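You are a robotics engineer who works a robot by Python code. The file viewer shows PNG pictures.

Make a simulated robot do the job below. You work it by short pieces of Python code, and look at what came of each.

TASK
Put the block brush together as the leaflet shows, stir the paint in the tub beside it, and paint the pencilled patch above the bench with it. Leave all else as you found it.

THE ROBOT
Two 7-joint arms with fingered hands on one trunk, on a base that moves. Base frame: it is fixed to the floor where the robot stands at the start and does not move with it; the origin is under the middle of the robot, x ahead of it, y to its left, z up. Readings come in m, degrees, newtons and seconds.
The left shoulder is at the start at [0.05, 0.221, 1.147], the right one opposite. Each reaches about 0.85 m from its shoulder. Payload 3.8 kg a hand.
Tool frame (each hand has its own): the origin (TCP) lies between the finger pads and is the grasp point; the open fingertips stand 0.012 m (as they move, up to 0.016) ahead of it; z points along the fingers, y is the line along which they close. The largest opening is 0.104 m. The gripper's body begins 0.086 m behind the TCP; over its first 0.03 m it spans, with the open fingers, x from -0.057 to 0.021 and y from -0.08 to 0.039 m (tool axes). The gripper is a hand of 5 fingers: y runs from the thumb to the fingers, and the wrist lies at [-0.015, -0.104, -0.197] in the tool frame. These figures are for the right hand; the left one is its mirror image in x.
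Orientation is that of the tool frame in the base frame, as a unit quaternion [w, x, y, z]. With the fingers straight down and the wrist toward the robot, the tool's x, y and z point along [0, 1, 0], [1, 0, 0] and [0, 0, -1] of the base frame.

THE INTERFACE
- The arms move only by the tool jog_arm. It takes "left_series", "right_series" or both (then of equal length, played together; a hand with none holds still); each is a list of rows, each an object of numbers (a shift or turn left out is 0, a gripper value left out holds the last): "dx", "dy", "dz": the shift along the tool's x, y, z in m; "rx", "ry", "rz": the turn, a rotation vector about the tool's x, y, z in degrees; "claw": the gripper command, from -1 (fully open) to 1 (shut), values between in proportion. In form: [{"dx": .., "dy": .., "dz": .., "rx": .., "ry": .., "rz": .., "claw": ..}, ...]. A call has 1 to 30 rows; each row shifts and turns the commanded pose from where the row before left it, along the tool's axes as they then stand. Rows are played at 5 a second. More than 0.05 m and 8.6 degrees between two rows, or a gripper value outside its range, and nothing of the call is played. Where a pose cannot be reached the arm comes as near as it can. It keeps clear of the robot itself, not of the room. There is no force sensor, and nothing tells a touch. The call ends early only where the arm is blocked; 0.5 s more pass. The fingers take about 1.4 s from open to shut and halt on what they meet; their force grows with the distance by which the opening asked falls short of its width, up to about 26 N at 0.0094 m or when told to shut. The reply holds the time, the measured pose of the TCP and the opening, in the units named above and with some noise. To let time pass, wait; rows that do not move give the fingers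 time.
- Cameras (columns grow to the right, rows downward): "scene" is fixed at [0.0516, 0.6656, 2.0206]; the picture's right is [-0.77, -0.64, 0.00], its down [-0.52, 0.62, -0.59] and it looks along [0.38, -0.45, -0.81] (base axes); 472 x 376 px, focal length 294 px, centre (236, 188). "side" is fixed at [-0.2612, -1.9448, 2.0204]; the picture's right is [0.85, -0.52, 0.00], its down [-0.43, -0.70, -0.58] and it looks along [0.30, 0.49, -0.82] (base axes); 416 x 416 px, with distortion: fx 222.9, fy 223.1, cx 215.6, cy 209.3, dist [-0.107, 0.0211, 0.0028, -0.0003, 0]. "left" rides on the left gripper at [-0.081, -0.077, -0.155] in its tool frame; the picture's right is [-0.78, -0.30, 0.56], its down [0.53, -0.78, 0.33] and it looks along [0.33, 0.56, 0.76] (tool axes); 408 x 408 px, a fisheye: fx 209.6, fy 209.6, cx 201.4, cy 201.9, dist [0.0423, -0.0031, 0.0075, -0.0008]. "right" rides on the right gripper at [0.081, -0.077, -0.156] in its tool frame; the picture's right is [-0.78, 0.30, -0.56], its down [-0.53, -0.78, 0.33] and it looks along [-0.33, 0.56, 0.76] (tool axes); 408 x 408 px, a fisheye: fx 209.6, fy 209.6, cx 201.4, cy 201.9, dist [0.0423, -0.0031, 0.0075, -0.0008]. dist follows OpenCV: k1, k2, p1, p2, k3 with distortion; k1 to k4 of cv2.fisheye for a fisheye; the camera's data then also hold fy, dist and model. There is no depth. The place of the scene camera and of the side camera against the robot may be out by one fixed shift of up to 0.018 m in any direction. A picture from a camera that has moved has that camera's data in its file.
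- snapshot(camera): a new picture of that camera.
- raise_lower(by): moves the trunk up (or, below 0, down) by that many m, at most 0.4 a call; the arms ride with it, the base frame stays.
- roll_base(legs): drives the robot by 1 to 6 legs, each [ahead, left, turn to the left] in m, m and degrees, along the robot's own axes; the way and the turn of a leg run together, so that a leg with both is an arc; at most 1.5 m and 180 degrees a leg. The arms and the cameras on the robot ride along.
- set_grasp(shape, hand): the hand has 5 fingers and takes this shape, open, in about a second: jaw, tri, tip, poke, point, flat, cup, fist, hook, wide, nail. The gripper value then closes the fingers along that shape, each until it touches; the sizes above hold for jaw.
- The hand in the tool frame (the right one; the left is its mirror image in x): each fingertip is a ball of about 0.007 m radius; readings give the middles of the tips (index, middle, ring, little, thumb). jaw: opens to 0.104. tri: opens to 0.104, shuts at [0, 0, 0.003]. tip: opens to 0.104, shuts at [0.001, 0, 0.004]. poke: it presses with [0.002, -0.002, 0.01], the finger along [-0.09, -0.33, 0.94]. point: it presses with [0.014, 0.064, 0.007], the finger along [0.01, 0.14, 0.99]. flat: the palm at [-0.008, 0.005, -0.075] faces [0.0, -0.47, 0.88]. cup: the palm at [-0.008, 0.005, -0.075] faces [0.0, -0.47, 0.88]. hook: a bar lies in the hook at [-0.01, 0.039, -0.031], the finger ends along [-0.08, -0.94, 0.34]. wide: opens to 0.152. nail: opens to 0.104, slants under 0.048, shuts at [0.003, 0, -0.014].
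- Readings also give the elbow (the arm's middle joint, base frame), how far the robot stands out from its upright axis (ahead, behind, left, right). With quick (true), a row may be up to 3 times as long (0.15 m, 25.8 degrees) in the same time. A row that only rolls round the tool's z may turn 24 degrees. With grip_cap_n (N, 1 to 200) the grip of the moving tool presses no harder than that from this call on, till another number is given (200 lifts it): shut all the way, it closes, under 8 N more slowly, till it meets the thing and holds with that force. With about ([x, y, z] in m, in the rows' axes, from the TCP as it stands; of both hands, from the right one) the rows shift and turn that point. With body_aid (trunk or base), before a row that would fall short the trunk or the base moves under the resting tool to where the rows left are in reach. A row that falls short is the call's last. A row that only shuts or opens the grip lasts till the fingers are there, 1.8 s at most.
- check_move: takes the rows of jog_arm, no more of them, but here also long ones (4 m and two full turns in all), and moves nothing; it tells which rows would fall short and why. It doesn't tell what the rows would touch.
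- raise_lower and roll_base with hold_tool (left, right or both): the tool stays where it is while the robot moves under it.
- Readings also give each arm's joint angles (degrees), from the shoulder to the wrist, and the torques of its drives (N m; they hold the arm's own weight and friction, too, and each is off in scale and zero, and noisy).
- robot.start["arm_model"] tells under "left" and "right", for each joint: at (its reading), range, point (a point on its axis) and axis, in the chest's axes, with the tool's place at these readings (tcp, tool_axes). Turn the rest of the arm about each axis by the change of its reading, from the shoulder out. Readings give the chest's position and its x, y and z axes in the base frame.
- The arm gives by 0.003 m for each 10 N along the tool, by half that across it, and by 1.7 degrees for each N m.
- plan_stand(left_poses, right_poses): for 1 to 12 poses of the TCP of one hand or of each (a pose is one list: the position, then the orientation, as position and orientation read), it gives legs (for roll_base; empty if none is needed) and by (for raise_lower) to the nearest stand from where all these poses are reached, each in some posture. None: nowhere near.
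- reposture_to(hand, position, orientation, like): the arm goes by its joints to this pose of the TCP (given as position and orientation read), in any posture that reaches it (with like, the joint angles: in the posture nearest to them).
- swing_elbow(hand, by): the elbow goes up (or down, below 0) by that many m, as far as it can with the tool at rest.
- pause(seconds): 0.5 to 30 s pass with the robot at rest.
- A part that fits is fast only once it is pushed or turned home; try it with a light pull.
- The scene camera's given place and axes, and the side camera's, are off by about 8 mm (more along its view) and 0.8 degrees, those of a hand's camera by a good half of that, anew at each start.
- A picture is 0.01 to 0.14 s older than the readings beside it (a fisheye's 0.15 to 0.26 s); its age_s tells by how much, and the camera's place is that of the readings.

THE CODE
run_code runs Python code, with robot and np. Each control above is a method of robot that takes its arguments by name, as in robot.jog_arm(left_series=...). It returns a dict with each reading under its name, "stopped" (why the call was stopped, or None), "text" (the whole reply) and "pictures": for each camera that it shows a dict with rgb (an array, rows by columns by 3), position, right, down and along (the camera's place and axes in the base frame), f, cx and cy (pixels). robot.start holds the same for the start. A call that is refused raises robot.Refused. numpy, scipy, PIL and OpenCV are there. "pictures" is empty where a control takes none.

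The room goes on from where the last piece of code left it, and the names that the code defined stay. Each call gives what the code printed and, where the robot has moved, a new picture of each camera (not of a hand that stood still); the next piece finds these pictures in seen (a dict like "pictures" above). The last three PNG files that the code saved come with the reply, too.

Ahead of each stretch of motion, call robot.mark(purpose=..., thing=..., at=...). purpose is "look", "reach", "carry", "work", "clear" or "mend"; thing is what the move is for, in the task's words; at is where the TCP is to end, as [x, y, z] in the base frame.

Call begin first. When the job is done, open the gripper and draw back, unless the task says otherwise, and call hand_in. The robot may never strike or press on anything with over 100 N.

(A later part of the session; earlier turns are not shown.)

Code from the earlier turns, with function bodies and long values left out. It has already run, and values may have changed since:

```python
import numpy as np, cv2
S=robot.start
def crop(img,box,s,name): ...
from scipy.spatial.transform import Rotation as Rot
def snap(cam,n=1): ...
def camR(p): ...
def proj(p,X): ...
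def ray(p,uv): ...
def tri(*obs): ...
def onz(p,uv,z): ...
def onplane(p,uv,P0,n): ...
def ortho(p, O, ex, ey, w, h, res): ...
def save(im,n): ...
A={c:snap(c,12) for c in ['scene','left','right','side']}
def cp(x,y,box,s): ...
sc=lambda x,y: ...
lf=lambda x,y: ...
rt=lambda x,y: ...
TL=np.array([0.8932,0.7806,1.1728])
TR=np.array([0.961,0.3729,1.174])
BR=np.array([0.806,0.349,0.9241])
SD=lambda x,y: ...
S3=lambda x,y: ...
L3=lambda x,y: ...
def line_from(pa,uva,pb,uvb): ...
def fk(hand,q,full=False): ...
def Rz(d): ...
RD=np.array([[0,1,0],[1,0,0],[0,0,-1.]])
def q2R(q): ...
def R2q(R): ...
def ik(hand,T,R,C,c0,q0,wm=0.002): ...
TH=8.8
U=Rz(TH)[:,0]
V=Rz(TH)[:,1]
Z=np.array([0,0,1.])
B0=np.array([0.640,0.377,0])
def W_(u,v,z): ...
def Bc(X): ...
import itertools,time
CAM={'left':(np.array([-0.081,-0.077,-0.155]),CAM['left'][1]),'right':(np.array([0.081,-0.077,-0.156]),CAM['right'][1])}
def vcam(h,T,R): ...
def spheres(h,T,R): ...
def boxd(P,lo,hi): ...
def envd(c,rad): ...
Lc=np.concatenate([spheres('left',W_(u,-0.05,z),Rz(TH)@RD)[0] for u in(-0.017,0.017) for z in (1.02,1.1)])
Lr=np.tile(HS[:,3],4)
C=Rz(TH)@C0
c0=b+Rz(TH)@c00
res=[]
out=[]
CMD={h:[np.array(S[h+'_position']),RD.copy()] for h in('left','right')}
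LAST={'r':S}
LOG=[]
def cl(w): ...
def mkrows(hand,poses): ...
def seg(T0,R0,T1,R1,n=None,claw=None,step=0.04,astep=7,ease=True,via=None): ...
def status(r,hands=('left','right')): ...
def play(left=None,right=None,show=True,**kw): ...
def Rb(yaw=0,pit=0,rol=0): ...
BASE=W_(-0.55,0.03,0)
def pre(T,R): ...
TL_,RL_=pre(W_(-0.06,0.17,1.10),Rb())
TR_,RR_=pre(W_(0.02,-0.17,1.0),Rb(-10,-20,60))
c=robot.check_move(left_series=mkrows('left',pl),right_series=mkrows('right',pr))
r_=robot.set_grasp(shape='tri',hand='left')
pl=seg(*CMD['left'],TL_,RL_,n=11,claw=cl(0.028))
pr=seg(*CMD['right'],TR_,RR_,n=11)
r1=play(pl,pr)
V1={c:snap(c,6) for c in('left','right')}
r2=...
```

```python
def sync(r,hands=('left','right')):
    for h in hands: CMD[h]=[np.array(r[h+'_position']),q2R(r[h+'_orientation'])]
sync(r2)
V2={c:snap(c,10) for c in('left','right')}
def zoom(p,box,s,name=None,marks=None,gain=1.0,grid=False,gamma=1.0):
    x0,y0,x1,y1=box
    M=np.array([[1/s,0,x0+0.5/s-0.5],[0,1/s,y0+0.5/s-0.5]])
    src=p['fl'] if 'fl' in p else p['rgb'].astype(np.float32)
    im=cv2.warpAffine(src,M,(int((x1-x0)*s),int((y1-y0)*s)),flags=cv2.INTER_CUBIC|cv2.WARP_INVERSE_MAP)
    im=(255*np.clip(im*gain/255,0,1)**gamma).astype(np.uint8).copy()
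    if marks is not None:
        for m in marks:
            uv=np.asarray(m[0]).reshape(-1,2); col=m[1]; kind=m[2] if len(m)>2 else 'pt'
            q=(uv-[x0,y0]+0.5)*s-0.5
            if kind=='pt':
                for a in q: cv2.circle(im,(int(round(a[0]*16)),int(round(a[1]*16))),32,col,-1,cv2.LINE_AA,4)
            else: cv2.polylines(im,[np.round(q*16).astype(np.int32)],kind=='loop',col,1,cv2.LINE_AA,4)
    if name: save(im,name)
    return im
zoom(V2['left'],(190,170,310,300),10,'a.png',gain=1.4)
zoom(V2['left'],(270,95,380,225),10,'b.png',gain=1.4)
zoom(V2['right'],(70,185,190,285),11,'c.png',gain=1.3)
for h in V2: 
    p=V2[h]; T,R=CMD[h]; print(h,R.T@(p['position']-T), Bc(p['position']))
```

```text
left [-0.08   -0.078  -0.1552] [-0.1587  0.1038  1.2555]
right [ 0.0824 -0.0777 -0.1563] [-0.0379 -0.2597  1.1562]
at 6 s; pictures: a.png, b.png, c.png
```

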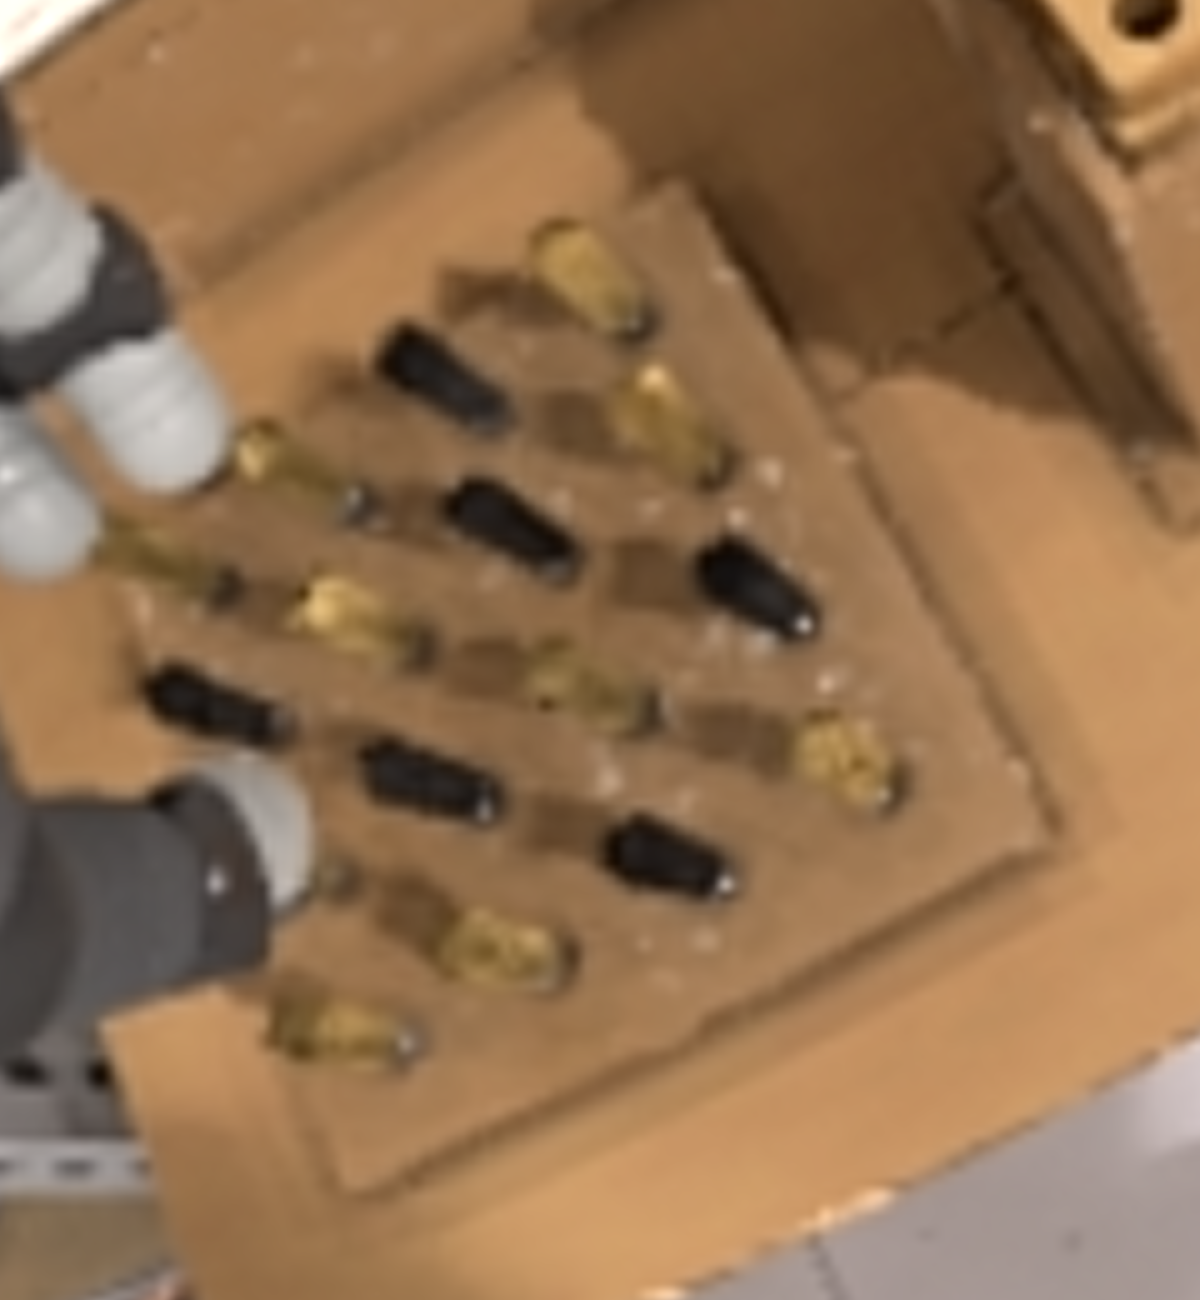

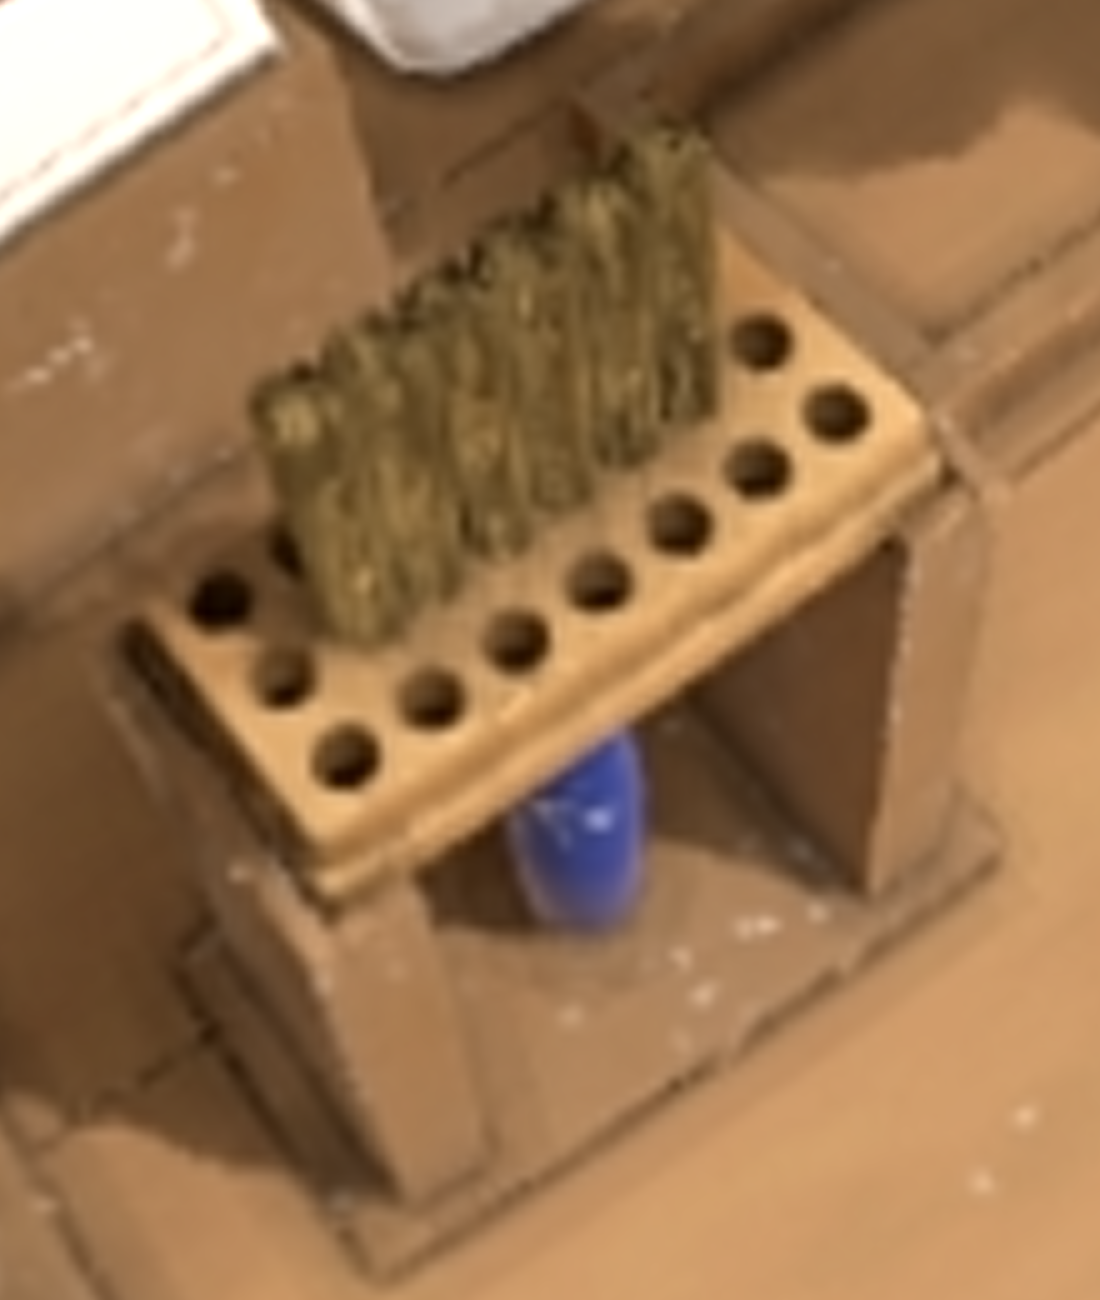

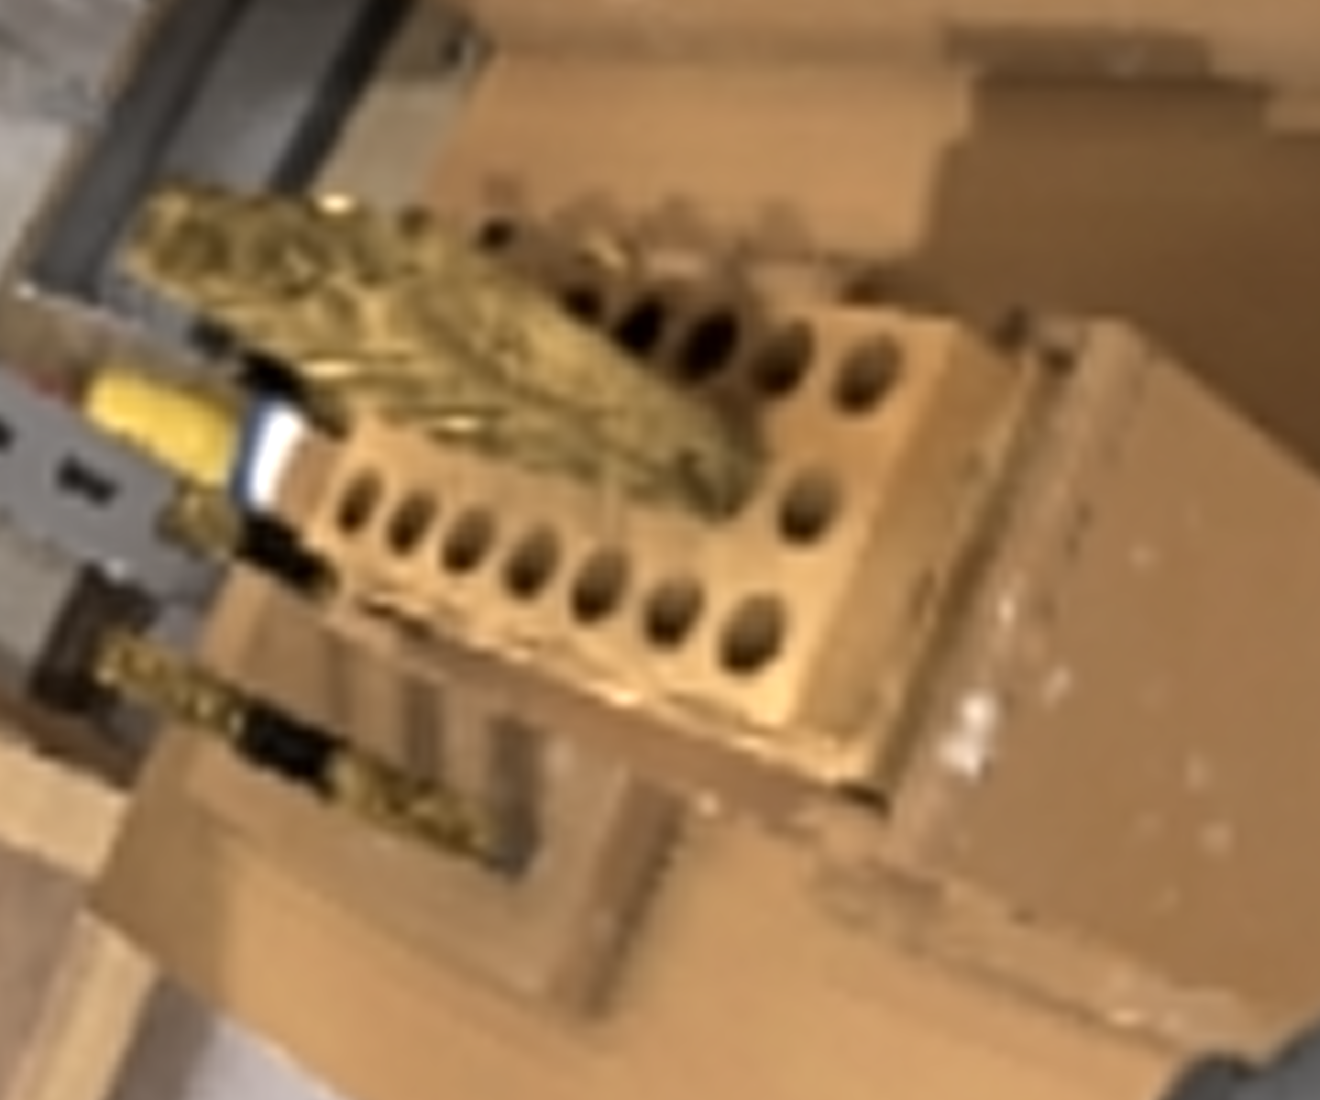

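```python
zoom(V1['left'],(0,0,408,408),3,'a.png',gain=1.3)
def benchview(p,u0,u1,v0,v1,z,res,gain=1.3):
    i,j=np.meshgrid(np.arange(int(round((v1-v0)/res))),np.arange(int(round((u1-u0)/res))))
    X=B0+(u1-j[...,None]*res)*U+(v1-i[...,None]*res)*V+z*Z
    uv=proj(p,X).astype(np.float32)
    return np.clip(cv2.remap(p['fl'],uv[...,0],uv[...,1],cv2.INTER_CUBIC)*gain,0,255).astype(np.uint8)
views=[A['left'],A['right'],V1['left'],V2['left'],V2['right'],A['scene']]
ims=[benchview(p,-0.045,0.045,-0.075,0.075,0.972,0.00025) for p in views]
save(np.vstack([np.hstack(ims[0:2]),np.hstack(ims[2:4]),np.hstack(ims[4:6])]),'b.png')
```

```text
at 6 s; pictures: a.png, b.png
```

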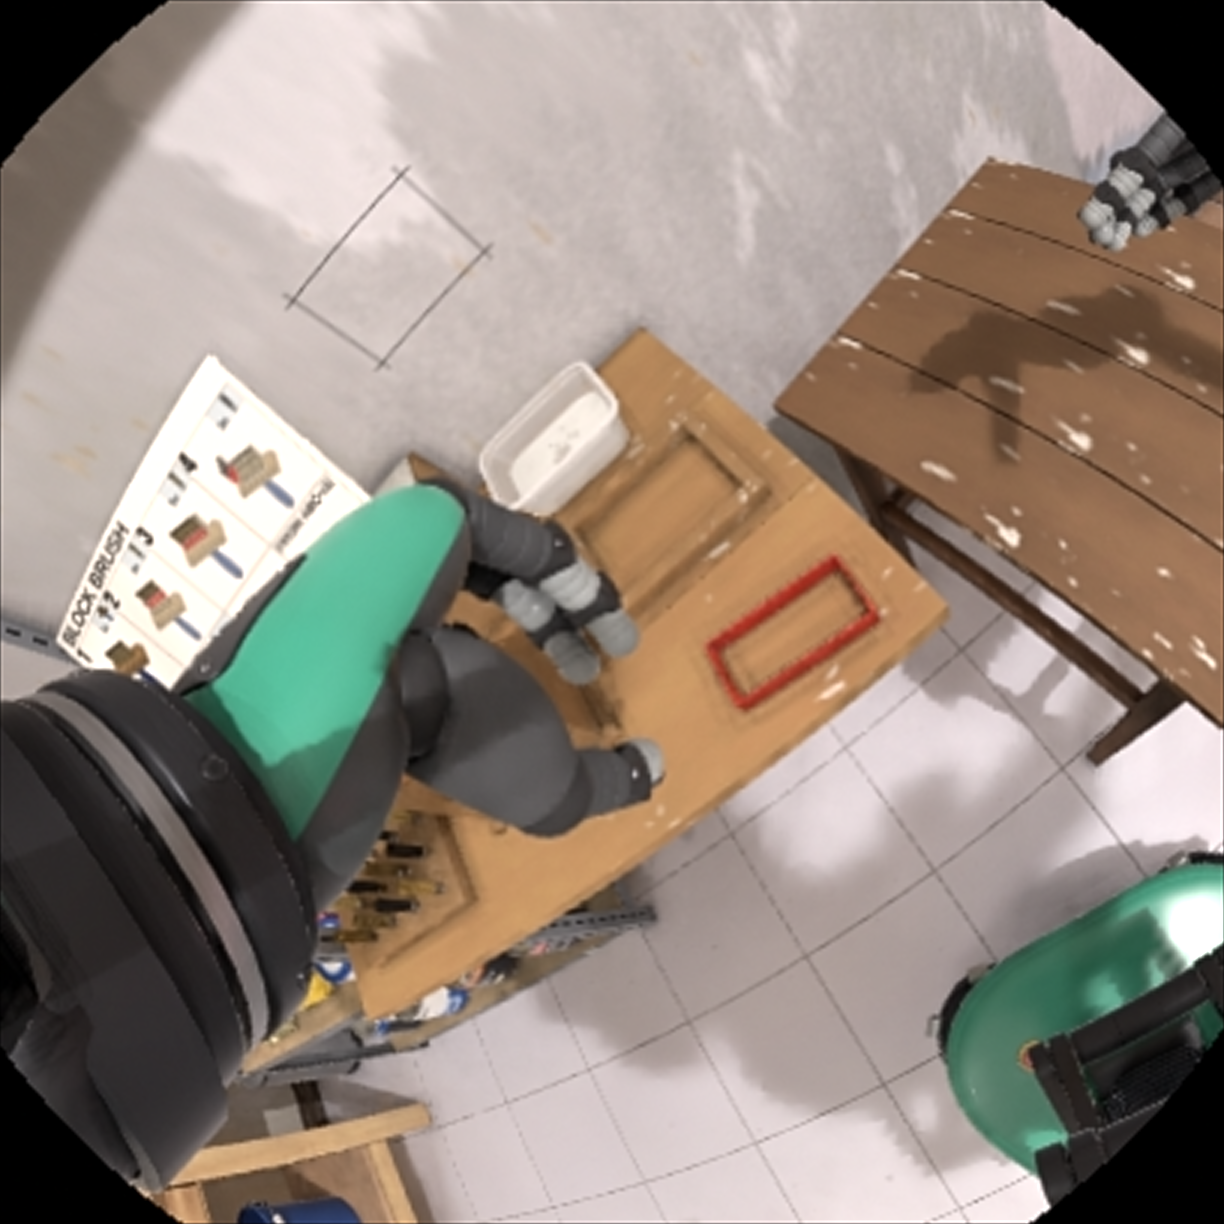

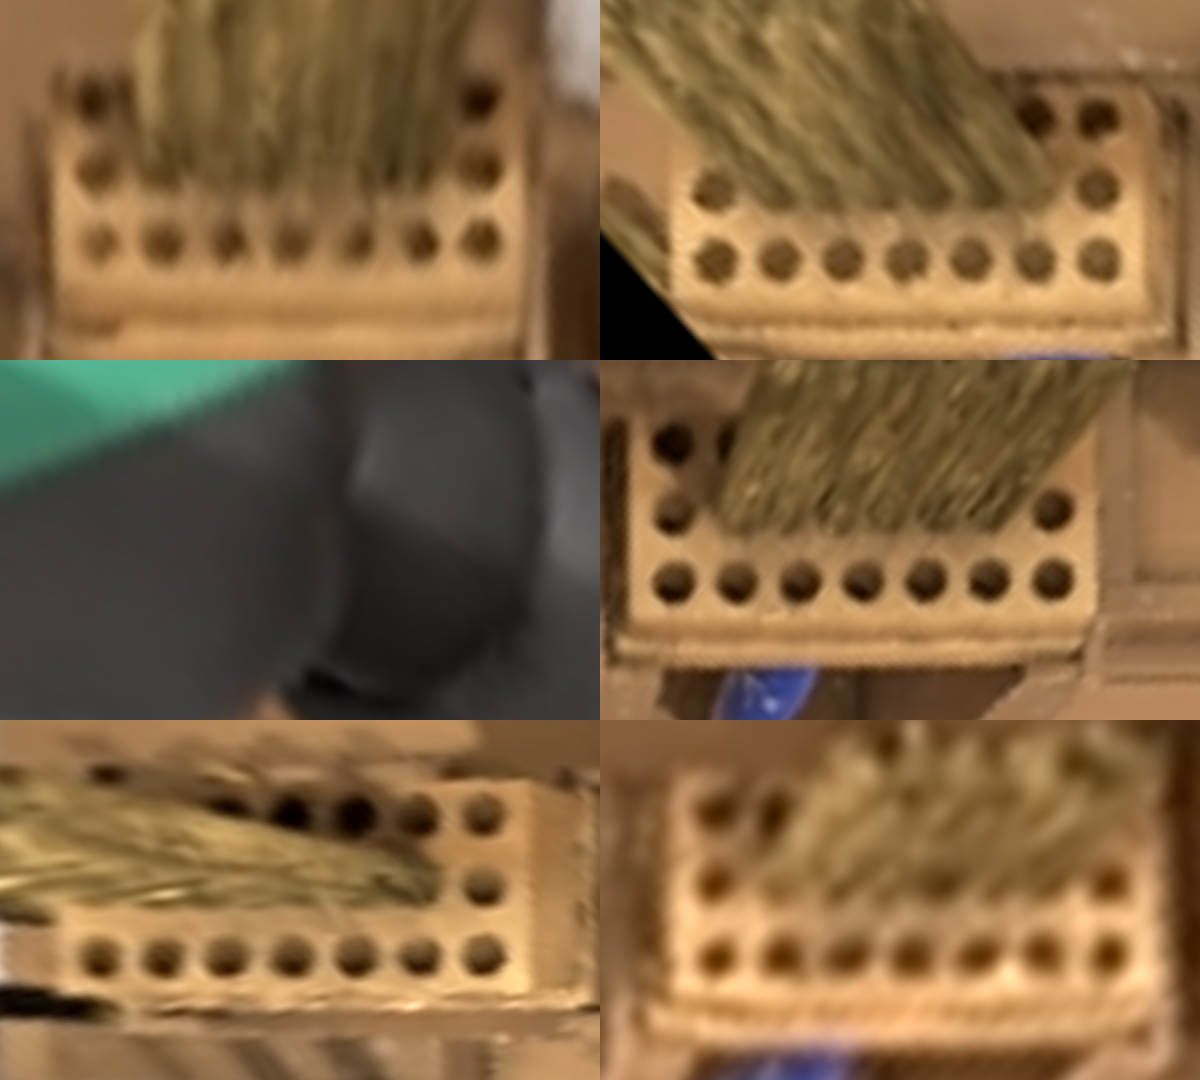

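```python
VIEWS={}
def addview(name,p,r,base):
    h=p['name']; p=dict(p); p['base']=base
    p['gray']=p['fl'].mean(2).astype(np.float32)
    if h in('left','right'): p['T']=np.array(r[h+'_position']); p['R']=q2R(r[h+'_orientation'])
    p['raw']={k:np.array(p[k]) for k in('position','right','down','along')}
    VIEWS[name]=p; return p
addview('l0',A['left'],S,0);addview('r0',A['right'],S,0);addview('l1',V1['left'],r1,0);addview('r1',V1['right'],r1,0)
addview('l2',V2['left'],r2,1);addview('r2',V2['right'],r2,1);addview('s0',A['scene'],S,0)
for n,p in VIEWS.items():
    if 'T' in p: print(n,p['R'].T@(p['position']-p['T']),Rot.from_matrix(p['R'].T@camR(p)@CAM[p['name']][1].T).as_rotvec(degrees=True))
def patch(p,X,e1,e2,half,res):
    g=np.arange(-half,half+1)*res; i,j=np.meshgrid(g,g)
    P=X+i[...,None]*e1+j[...,None]*e2
    if ((X-p['position'])@p['along'])<0.02: return None
    uv=proj(p,P).astype(np.float32); h,w=p['gray'].shape
    if uv.min()<1 or uv[...,0].max()>w-2 or uv[...,1].max()>h-2: return None
    if p.get('model')=='fisheye' and np.hypot(uv[...,0]-202,uv[...,1]-202).max()>228: return None
    return cv2.remap(p['gray'],uv[...,0],uv[...,1],cv2.INTER_CUBIC)
def subpix(m):
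    j,i=np.unravel_index(np.argmax(m),m.shape)
    if min(i,j)<1 or i>m.shape[1]-2 or j>m.shape[0]-2: return None
    dx=0.5*(m[j,i-1]-m[j,i+1])/(m[j,i-1]-2*m[j,i]+m[j,i+1]); dy=0.5*(m[j-1,i]-m[j+1,i])/(m[j-1,i]-2*m[j,i]+m[j+1,i])
    return i+dx,j+dy,m[j,i]
def match(f,p,srch=None,thr=0.88):
    ref=VIEWS[f['ref']]; srch=srch or f['srch']
    X=f['X0']
    t=f.get('tpl')
    if t is None: t=f['tpl']=cv2.GaussianBlur(patch(ref,X,f['e1'],f['e2'],f['half'],f['res']),(0,0),1.2)
    X=f['X']
    im=patch(p,X,f['e1'],f['e2'],f['half']+srch,f['res'])
    if im is None: return None
    m=cv2.matchTemplate(cv2.GaussianBlur(im,(0,0),1.2),t,cv2.TM_CCOEFF_NORMED); o=subpix(m)
    if o is None or o[2]<thr: return None
    return proj(p,X+((o[0]-srch)*f['e1']+(o[1]-srch)*f['e2'])*f['res'])
FE=[]
def addplane(ref,O,e1,e2,w,h,res,half,srch,nmax,tag,q=0.03):
    p=VIEWS[ref]; im=ortho(p,O,e1,e2,w,h,res); g=cv2.cvtColor(im,cv2.COLOR_RGB2GRAY)
    c=cv2.goodFeaturesToTrack(g,nmax,q,half*1.2,blockSize=7)
    for x,y in c[:,0]:
        X=np.asarray(O)+x*res*e1+y*res*e2
        if patch(p,X,e1,e2,half,res) is None: continue
        FE.append(dict(ref=ref,X0=X,X=X.copy(),e1=e1,e2=e2,half=half,res=res,srch=srch,tag=tag,obs={ref:proj(p,X)}))
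exl=(TR-TL)/np.linalg.norm(TR-TL); eyl=(BR-TR)/np.linalg.norm(BR-TR)
addplane('l2',TL,exl,eyl,0.42,0.3,0.001,14,16,50,'leaf')
addplane('r0',W_(0.36,0.0,0.815),-V,-U,0.37,0.5,0.001,14,14,60,'bench',0.01)
addplane('l2',W_(0.14,0.37,0.815),-V,-U,0.6,0.28,0.001,14,14,40,'bench',0.01)
addplane('r0',W_(0.362,-0.08,1.17),-V,-Z,0.28,0.2,0.001,16,16,8,'wall')
addplane('l1',[0.9,0.7,0],np.array([0,-1.,0]),np.array([-1.,0,0]),1.2,0.9,0.003,14,10,50,'floor',0.005)
addplane('r0',[0.9,0.7,0],np.array([0,-1.,0]),np.array([-1.,0,0]),1.5,1.0,0.003,14,10,50,'floor',0.005)
addplane('r0',[1.05,-0.05,0.722],np.array([0,-1.,0]),np.array([-1.,0,0]),0.55,0.65,0.0015,14,12,40,'table')
for f in FE:
    for n,p in VIEWS.items():
        if n!=f['ref']:
            o=match(f,p)
            if o is not None: f['obs'][n]=o
from collections import Counter
print(Counter((f['tag'],n) for f in FE if len(f['obs'])>1 for n in f['obs']))
zoom(V1['right'],(0,0,408,408),2,'a.png')
```

```text
l0 [-0.0806 -0.0764 -0.1568] [ 0. -0. -0.]
r0 [ 0.0815 -0.0769 -0.155 ] [-0. -0.  0.]
l1 [-0.0796 -0.0784 -0.1557] [-0.0119 -0.0786  0.0711]
r1 [ 0.0802 -0.0766 -0.1553] [ 0.0575 -0.1491 -0.0511]
l2 [-0.08   -0.078  -0.1552] [-0.0966 -0.0018  0.0454]
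r2 [ 0.0824 -0.0777 -0.1563] [-0.0363 -0.2244  0.0091]
Counter({('leaf', 'l2'): 48, ('leaf', 'l0'): 47, ('leaf', 's0'): 46, ('leaf', 'r2'): 41, ('bench', 'r0'): 37, ('floor', 'l1'): 36, ('floor', 'r0'): 33, ('leaf', 'r1'): 31, ('bench', 'l0'): 25, ('leaf', 'l1'): 22, ('bench', 'l1'): 22, ('bench', 's0'): 22, ('floor', 'l0'): 15, ('bench', 'l2'): 12, ('floor', 's0'): 12, ('leaf', 'r0'): 11, ('table', 'r0'): 10, ('bench', 'r1'): 7, ('bench', 'r2'): 7, ('wall', 'r0'): 7, ('wall', 'l1'): 7, ('wall', 'r1'): 7, ('table', 's0'): 5, ('wall', 'l0'): 4, ('floor', 'r1'): 4, ('table', 'l1'): 4, ('table', 'r1'): 4, ('table', 'l0'): 4, ('wall', 's0'): 3, ('wall', 'l2'): 1, ('wall', 'r2'): 1, ('floor', 'l2'): 1})
at 6 s; pictures: a.png
```

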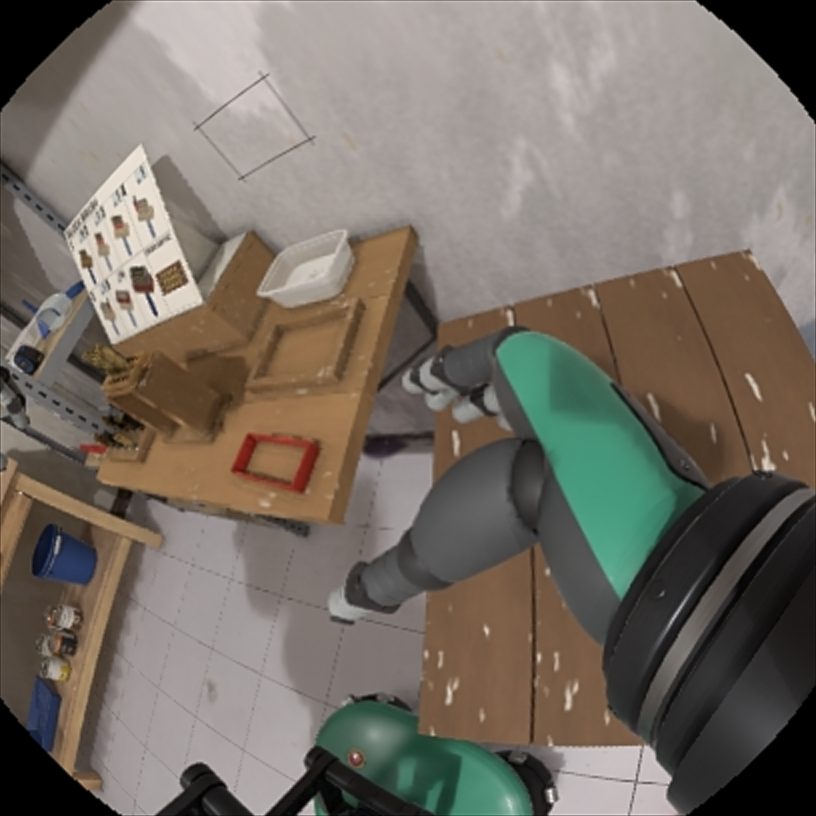

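```python
from scipy.sparse import lil_matrix
BLK=np.array([0,0,0.972,0,0.016,0.0177]) # u,v,z,yaw(deg),pitch along v,pitch along u
def hole(i,j,blk=None):  # i: -1 front,0,1 back ; j: -3 (right) .. 3 (left)
    b=BLK if blk is None else blk
    return W_(b[0],b[1],b[2])+Rz(TH+b[3])@np.array([i*b[5],j*b[4],0])
def findhole(p,X,off=(0,0),rad=0.0052,srch=0.003):
    res=0.0002; half=40; sr=int(srch/res)
    X=X+off[0]*U+off[1]*V
    im=patch(p,X,U,V,half+sr,res)
    if im is None: return None
    g=np.arange(-half,half+1)*res; i,j=np.meshgrid(g,g); rr=np.hypot(i,j)
    im=np.log(np.maximum(im,5)+10)
    gx=cv2.Sobel(im,cv2.CV_32F,1,0,ksize=3); gy=cv2.Sobel(im,cv2.CV_32F,0,1,ksize=3)
    mag=np.hypot(gx,gy); nz=np.sqrt(mag+np.percentile(mag,50)); gx/=nz; gy/=nz
    w=np.exp(-0.5*((rr-rad)/0.0006)**2); kx=(w*i/(rr+1e-9)).astype(np.float32); ky=(w*j/(rr+1e-9)).astype(np.float32)
    m=cv2.matchTemplate(gx,kx,cv2.TM_CCORR)+cv2.matchTemplate(gy,ky,cv2.TM_CCORR)
    o=subpix(m)
    if o is None: return None
    return proj(p,X+((o[0]-sr)*U+(o[1]-sr)*V)*res),o[2]/w.sum()
HOBS={}
def addholes(n,idx,off=(0,0),srch=0.003):
    p=VIEWS[n]
    for ij in idx:
        o=findhole(p,hole(*ij),off,srch=srch)
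        if o is not None: HOBS[(n,ij)]=o[0]
front=[(-1,j) for j in range(-3,4)]
addholes('l0',front+[(0,3),(0,-3),(1,3),(1,-3)],(0.002,0.002))
addholes('r0',front+[(0,3),(0,-3),(1,-3)],(-0.002,-0.001))
addholes('l2',front+[(0,3),(0,-3),(1,3)],(0.007,0.009))
addholes('r2',front+[(0,-3),(1,-3),(1,-2),(1,-1),(1,0)],(0.003,0.002))
MNT={'left':np.zeros(6),'right':np.zeros(6),'scene':np.zeros(6)}; BAS={0:np.zeros(3),1:np.zeros(3)}
BXY={1:np.array([0.0693,0.3323,0])}
def setpose(p,mnt,bas,dv):
    raw=p['raw']; Rc=np.stack([raw['right'],raw['down'],raw['along']],1); u_,_,vt=np.linalg.svd(Rc); Rc=u_@vt
    pos=raw['position']+Rc@mnt[:3]+dv[:3]; Rc=Rot.from_rotvec(dv[3:]).as_matrix()@Rc@Rot.from_rotvec(mnt[3:]).as_matrix()
    if p['name']!='scene':
        Rr=Rot.from_rotvec([0,0,bas[2]]).as_matrix(); o=BXY[1]; pos=o+Rr@(pos-o)+[bas[0],bas[1],0]; Rc=Rr@Rc
    p['position']=pos; p['right'],p['down'],p['along']=Rc.T; p['dv']=np.array(dv)
def BA(sp=0.0008,sr=np.radians(0.08),sb=0.004,verbose=True):
    global BLK
    fe=[f for f in FE if len(f['obs'])>=3]; vn=list(VIEWS); nb=18+3+6; nv=6*len(vn)
    x0=np.r_[MNT['left'],MNT['right'],MNT['scene'],BAS[0],BLK*[1,1,1,0.01,1,1],np.concatenate([VIEWS[n].get('dv',np.zeros(6)) for n in vn]),np.concatenate([f['X'] for f in fe])]
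    ob={n:(np.array([k for k,f in enumerate(fe) if n in f['obs']],int),np.array([f['obs'][n] for f in fe if n in f['obs']]).reshape(-1,2)) for n in vn}
    ho={n:([ij for (m,ij) in HOBS if m==n],np.array([HOBS[(m,ij)] for (m,ij) in HOBS if m==n]).reshape(-1,2)) for n in vn}
    def rob(e,c=2.0):
        n2=(e**2).sum(1,keepdims=True)+1e-12; return (e*np.sqrt(c*c*np.log1p(n2/c/c)/n2)).ravel()
    def fun(x,ret=False):
        mn={'left':x[0:6],'right':x[6:12],'scene':x[12:18]}; bs={0:x[18:21],1:np.zeros(3)}; blk=x[21:27]/[1,1,1,0.01,1,1]
        X=x[nb+nv:].reshape(-1,3); out=[]; st={}
        for k,n in enumerate(vn):
            p=VIEWS[n]; dv=x[nb+6*k:nb+6*k+6]; setpose(p,mn[p['name']],bs[p['base']],dv)
            e=proj(p,X[ob[n][0]])-ob[n][1]; out.append(rob(e/0.25))
            Rb_=Rz(TH+blk[3]); H=W_(*blk[:3])+np.array([[i*blk[5],j*blk[4],0] for i,j in ho[n][0]]).reshape(-1,3)@Rb_.T
            e2=proj(p,H)-ho[n][1]; out.append(rob(e2/0.15)); out.append(np.r_[dv[:3]/sp,dv[3:]/sr])
            st[n]=(len(e),round(float(np.median(np.linalg.norm(e,axis=1))),2) if len(e) else 0,len(e2),round(float(np.sqrt(np.mean(e2**2))),2) if len(e2) else 0)
        out.append(np.r_[x[0:3]/0.003,x[3:6]/0.005,x[6:9]/0.003,x[9:12]/0.005,x[12:15]/0.012,x[15:18]/0.012,x[18:20]/sb,x[20]/0.003])
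        return st if ret else np.concatenate(out)
    rows=len(fun(x0)); sp_=lil_matrix((rows,len(x0)),dtype=int); r0=0
    for k,n in enumerate(vn):
        m=2*len(ob[n][0])+2*len(ho[n][0])+6; sp_[r0:r0+m,:nb]=1; sp_[r0:r0+m,nb+6*k:nb+6*k+6]=1
        for a,kk in enumerate(ob[n][0]): sp_[r0+2*a:r0+2*a+2,nb+nv+3*kk:nb+nv+3*kk+3]=1
        r0+=m
    sp_[r0:,:nb]=1
    from scipy.optimize._numdiff import approx_derivative,group_columns
    sp_=sp_.tocsr(); grp=group_columns(sp_); x=x0; lam=1e-3; f0=fun(x)
    for it in range(40):
        J=approx_derivative(fun,x,method='2-point',abs_step=1e-7,f0=f0,sparsity=(sp_,grp)); H=(J.T@J).toarray(); g=J.T@f0
        while True:
            dx=-np.linalg.solve(H+lam*np.diag(np.diag(H))+1e-3*np.eye(len(x)),g); f1=fun(x+dx)
            if f1@f1<f0@f0 or lam>1e4: break
            lam*=10
        imp=f0@f0-f1@f1; x=x+dx; f0=f1; lam=max(lam/10,1e-9)
        if imp<0.05: break
    st=fun(x,True); cov=np.sqrt(np.diag(np.linalg.inv(H+1e-3*np.eye(len(x)))))
    MNT['left'],MNT['right'],MNT['scene']=x[0:6].copy(),x[6:12].copy(),x[12:18].copy(); BAS[0]=x[18:21].copy(); BLK=x[21:27]/[1,1,1,0.01,1,1]
    for f,X in zip(fe,x[nb+nv:].reshape(-1,3)): f['X']=X.copy()
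    if verbose:
        print('it',it,'cost',f0@f0,st)
        for k,h in enumerate(MNT): print(h,MNT[h][:3]*1000,np.degrees(MNT[h][3:]),'sd',cov[6*k:6*k+3]*1000)
        print('base',BAS[0],'BLK',BLK,cov[21:27])
        for n in vn:
            p=VIEWS[n]
            if 'T' in p: print(n,'dv',np.round(p['dv'][:3]*1000,1),np.round(np.degrees(p['dv'][3:]),2),'tcp-says',np.round((p['T']+p['R']@CAM[p['name']][0]-p['raw']['position'])*1000,1))
t0=time.time(); BA(); print(time.time()-t0)
```

```text
it 16 cost 471.159898575812 {'l0': (87, 0.08, 11, 0.19), 'r0': (61, 0.15, 9, 0.09), 'l1': (69, 0.08, 0, 0), 'r1': (50, 0.09, 0, 0), 'l2': (55, 0.05, 10, 0.05), 'r2': (47, 0.05, 12, 0.17), 's0': (79, 0.09, 0, 0)}
left [ 0.3603 -0.0952 -5.738 ] [-0.2282  0.0386  0.2361] sd [1.5275 1.6426 1.6655]
right [ 4.48   -2.0953  1.5912] [ 0.1629  0.1025 -0.1287] sd [1.1549 1.9903 1.5329]
scene [2.0248 0.7841 3.7172] [-0.2472 -0.4698 -0.15  ] sd [3.1931 3.0527 3.7051]
base [0.0018 0.0043 0.0014] BLK [0.009  0.0043 0.9653 0.3769 0.0164 0.0179] [0.0022 0.0012 0.0011 0.0012 0.0001 0.0001]
l0 dv [-0.5 -0.4 -0.8] [-0.1  -0.01 -0.03] tcp-says [-0.6 -0.4 -1.8]
r0 dv [0.1 0.3 0.3] [-0.1   0.03  0.  ] tcp-says [-0.1 -0.5  1. ]
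l1 dv [0.5 0.3 0.1] [0.06 0.12 0.04] tcp-says [ 1.4 -1.4 -0.7]
r1 dv [ 0.  -0.   0.1] [ 0.09 -0.07 -0.04] tcp-says [-0.2 -0.2  1. ]
l2 dv [-0.2 -0.1  1. ] [ 0.06 -0.08 -0.01] tcp-says [ 1.1 -0.8 -0.2]
r2 dv [ 0.2 -0.1 -0.6] [-0.    0.06 -0.01] tcp-says [ 0.5 -0.3 -1.5]
4.01023006439209
at 6 s; pictures: none, as the robot has not moved
```

```python
def toolcam(h):
    p=dict(S['pictures'][h]); t,Rm=CAMN[h]; p['position']=t+Rm@MNT[h][:3]; M=Rm@Rot.from_rotvec(MNT[h][3:]).as_matrix(); p['right'],p['down'],p['along']=M.T; return p
def nomcam(h):
    Ms=[p['R'].T@np.stack([p['raw'][k] for k in('right','down','along')],1) for p in VIEWS.values() if p['name']==h]
    ts=[p['R'].T@(p['raw']['position']-p['T']) for p in VIEWS.values() if p['name']==h]
    u_,_,vt=np.linalg.svd(np.mean(Ms,0)); return 0.5*np.mean(ts,0)+0.5*CAM[h][0],u_@vt
CAMN={h:nomcam(h) for h in('left','right')}; print(CAMN)
def ball(p,X,r=0.007):
    d=X-p['position']; d/=np.linalg.norm(d); a=np.cross(d,[0.3,0.5,0.1]); a/=np.linalg.norm(a); b=np.cross(d,a); t=np.linspace(0,2*np.pi,30)[:,None]
    return proj(p,X+r*(np.cos(t)*a+np.sin(t)*b))
def circ(X,r,e1=U,e2=V):
    t=np.linspace(0,2*np.pi,30)[:,None]; return X+r*(np.cos(t)*e1+np.sin(t)*e2)
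tc=toolcam('left')
im1=zoom(VIEWS['l1'],(160,180,240,280),8,None,[(ball(tc,np.array(t)),(255,0,0),'loop') for t in r2['left_fingertips']],gain=1.3)
im2=zoom(VIEWS['l0'],(160,160,250,310),5.3334,None,[(ball(tc,np.array(t)),(255,0,0),'loop') for t in S['left_fingertips']],gain=1.3)
save(np.hstack([im1,im2[:800]]),'a.png')
ims=[benchview(VIEWS[n],-0.09,0.13,0.11,0.33,0.825,0.0004) for n in('l2','s0','l0','l1')]
save(np.vstack([np.hstack(ims[0:2]),np.hstack(ims[2:4])]),'b.png')
for tag in('bench','wall','floor','table'):
    X=np.array([f['X'] for f in FE if f['tag']==tag and len(f['obs'])>=3]); print(tag,np.round(np.percentile(Bc(X)[:,0 if tag=='wall' else 2],[10,25,50,75,90]),4))
print(Bc(np.array([f['X'] for f in FE if f['tag']=='wall' and len(f['obs'])>=3])))
```

```text
{'left': (array([-0.0805, -0.0773, -0.1555]), array([[-0.777 ,  0.5345,  0.3325],
       [-0.2972, -0.7772,  0.5547],
       [ 0.5548,  0.3322,  0.7628]])), 'right': (array([ 0.0812, -0.077 , -0.1558]), array([[-0.7763, -0.5351, -0.3332],
       [ 0.2965, -0.7764,  0.5561],
       [-0.5563,  0.3329,  0.7614]]))}
bench [0.8011 0.8013 0.8039 0.8162 0.8203]
wall [0.3662 0.3667 0.3677 0.3683 0.369 ]
floor [-0.0067  0.0008  0.0057  0.0088  0.0137]
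table [0.7195 0.7198 0.7201 0.7202 0.7204]
[[ 0.3667 -0.1221  1.1319]
 [ 0.3681 -0.2798  1.1334]
 [ 0.3666 -0.1218  1.0135]
 [ 0.3684 -0.2804  1.0045]
 [ 0.3655 -0.147   1.1282]
 [ 0.37   -0.2499  1.1278]
 [ 0.3677 -0.1939  1.1272]]
at 6 s; pictures: a.png, b.png
```

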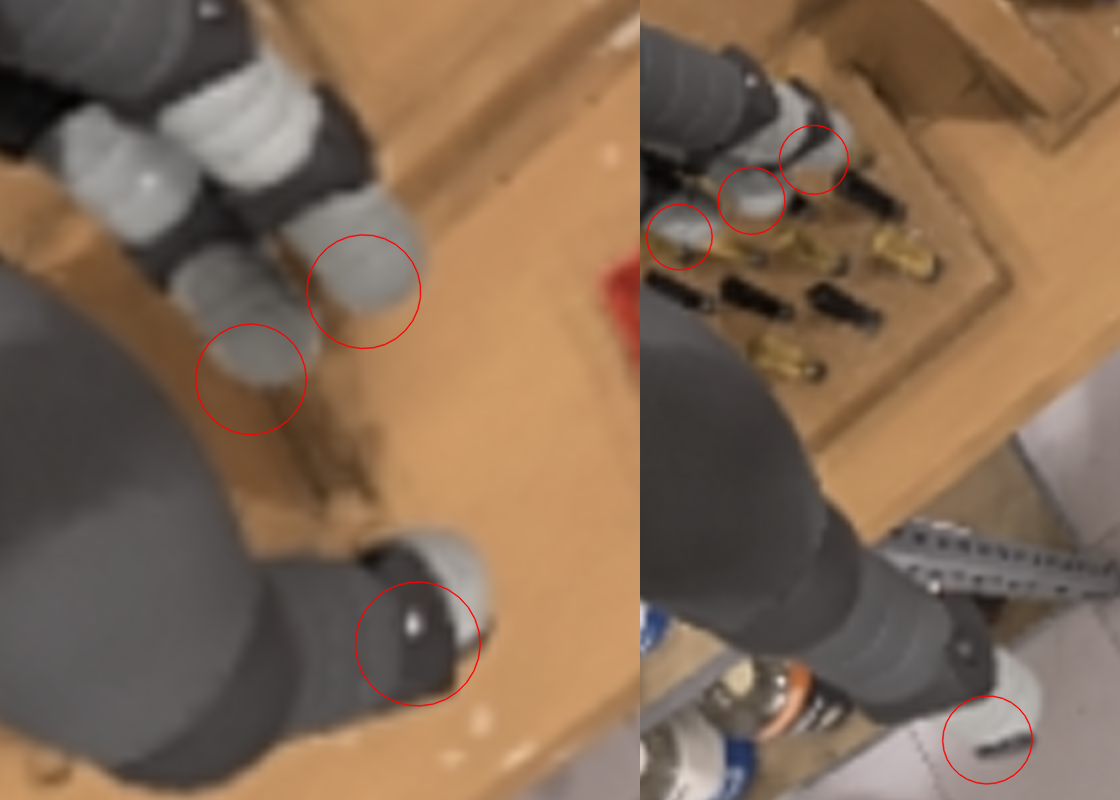

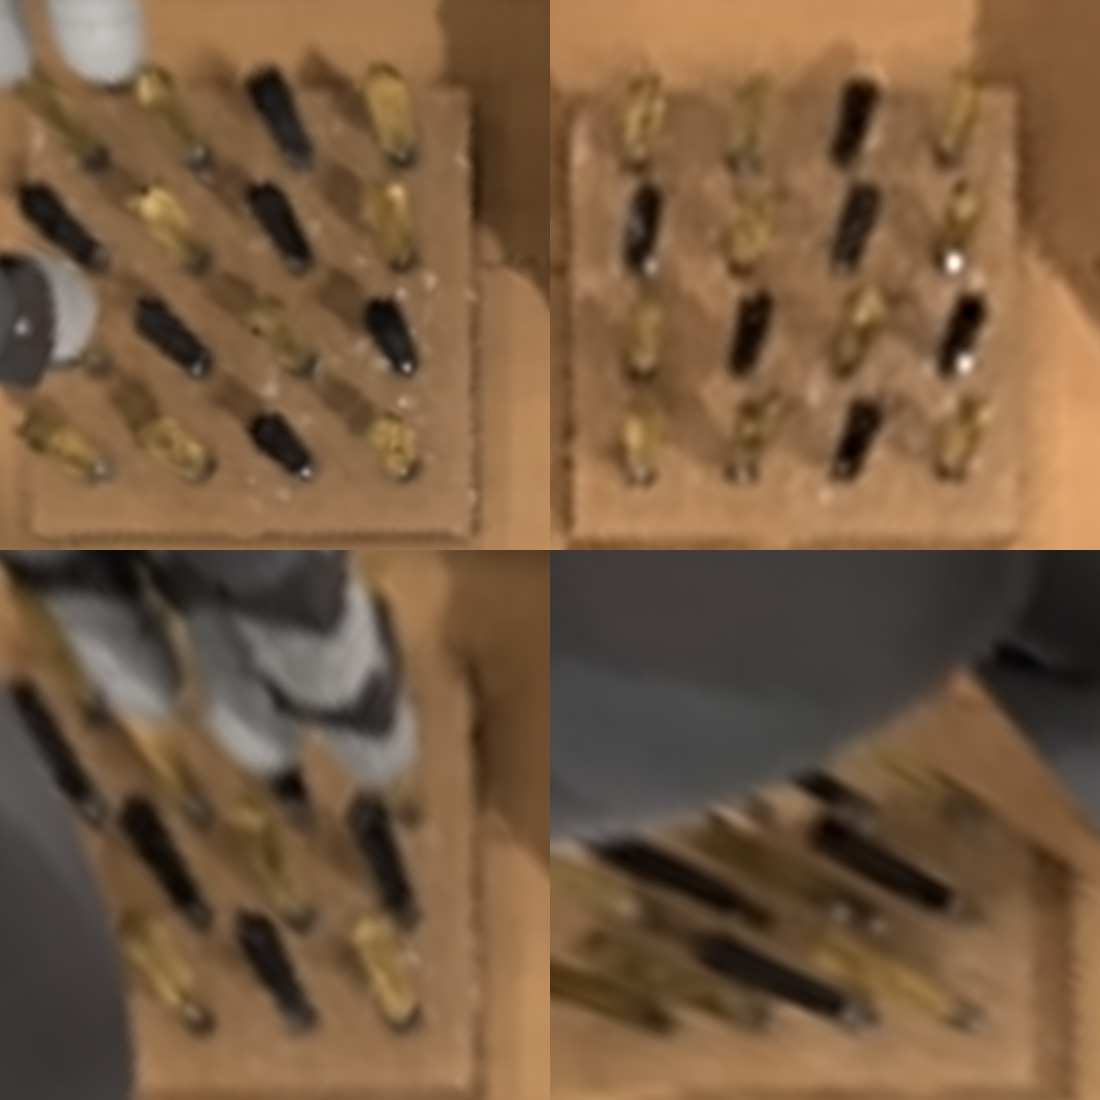

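```python
tcr=toolcam('right')
im1=zoom(VIEWS['r1'],(190,165,260,225),10,None,[(ball(tcr,np.array(t)),(255,0,0),'loop') for t in S['right_fingertips']],gain=1.5)
im2=zoom(VIEWS['r1'],(150,270,220,330),10,None,[(ball(tcr,np.array(t)),(255,0,0),'loop') for t in S['right_fingertips']],gain=1.5)
im3=zoom(VIEWS['r2'],(190,165,260,225),10,None,None,gain=1.5)
im4=zoom(VIEWS['r2'],(150,270,220,330),10,None,None,gain=1.5)
save(np.vstack([np.hstack([im1,im2]),np.hstack([im3,im4])]),'a.png')
im1=zoom(VIEWS['l2'],(165,180,235,280),10,None,None,gain=1.3)
im2=zoom(VIEWS['l1'],(165,180,235,280),10,None,None,gain=1.5)
save(np.hstack([im1,im2]),'b.png')
print(proj(tcr,np.array(S['right_fingertips'])),proj(tc,np.array(r2['left_fingertips'])),proj(tc,np.array(S['left_fingertips'])))
# left hand as the right camera saw it
p=VIEWS['r2']; Tl=np.array(r2['left_position']); Rl=q2R(r2['left_orientation']); print(proj(p,Tl))
p=VIEWS['l2']; Tr=np.array(r2['right_position']); Rr=q2R(r2['right_orientation']); tips=Tr+np.array(r2['right_fingertips'])@Rr.T
zoom(p,(345,30,408,100),12,'c.png',[(ball(p,t),(255,0,0),'loop') for t in tips],gain=1.5)
```

```text
[[206.6025 192.8041]
 [218.6365 201.2621]
 [231.7696 208.2827]
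 [253.4563 212.9104]
 [171.0085 306.2538]] [[204.9787 215.9589]
 [190.8705 226.9156]
 [140.7558 246.4133]
 [123.7406 253.3685]
 [211.7221 259.9838]] [[192.0886 189.4695]
 [180.4227 197.1451]
 [166.9076 203.9464]
 [146.3714 207.81  ]
 [224.6367 298.2186]]
[  0.9281 220.4234]
at 6 s; pictures: a.png, b.png, c.png
```

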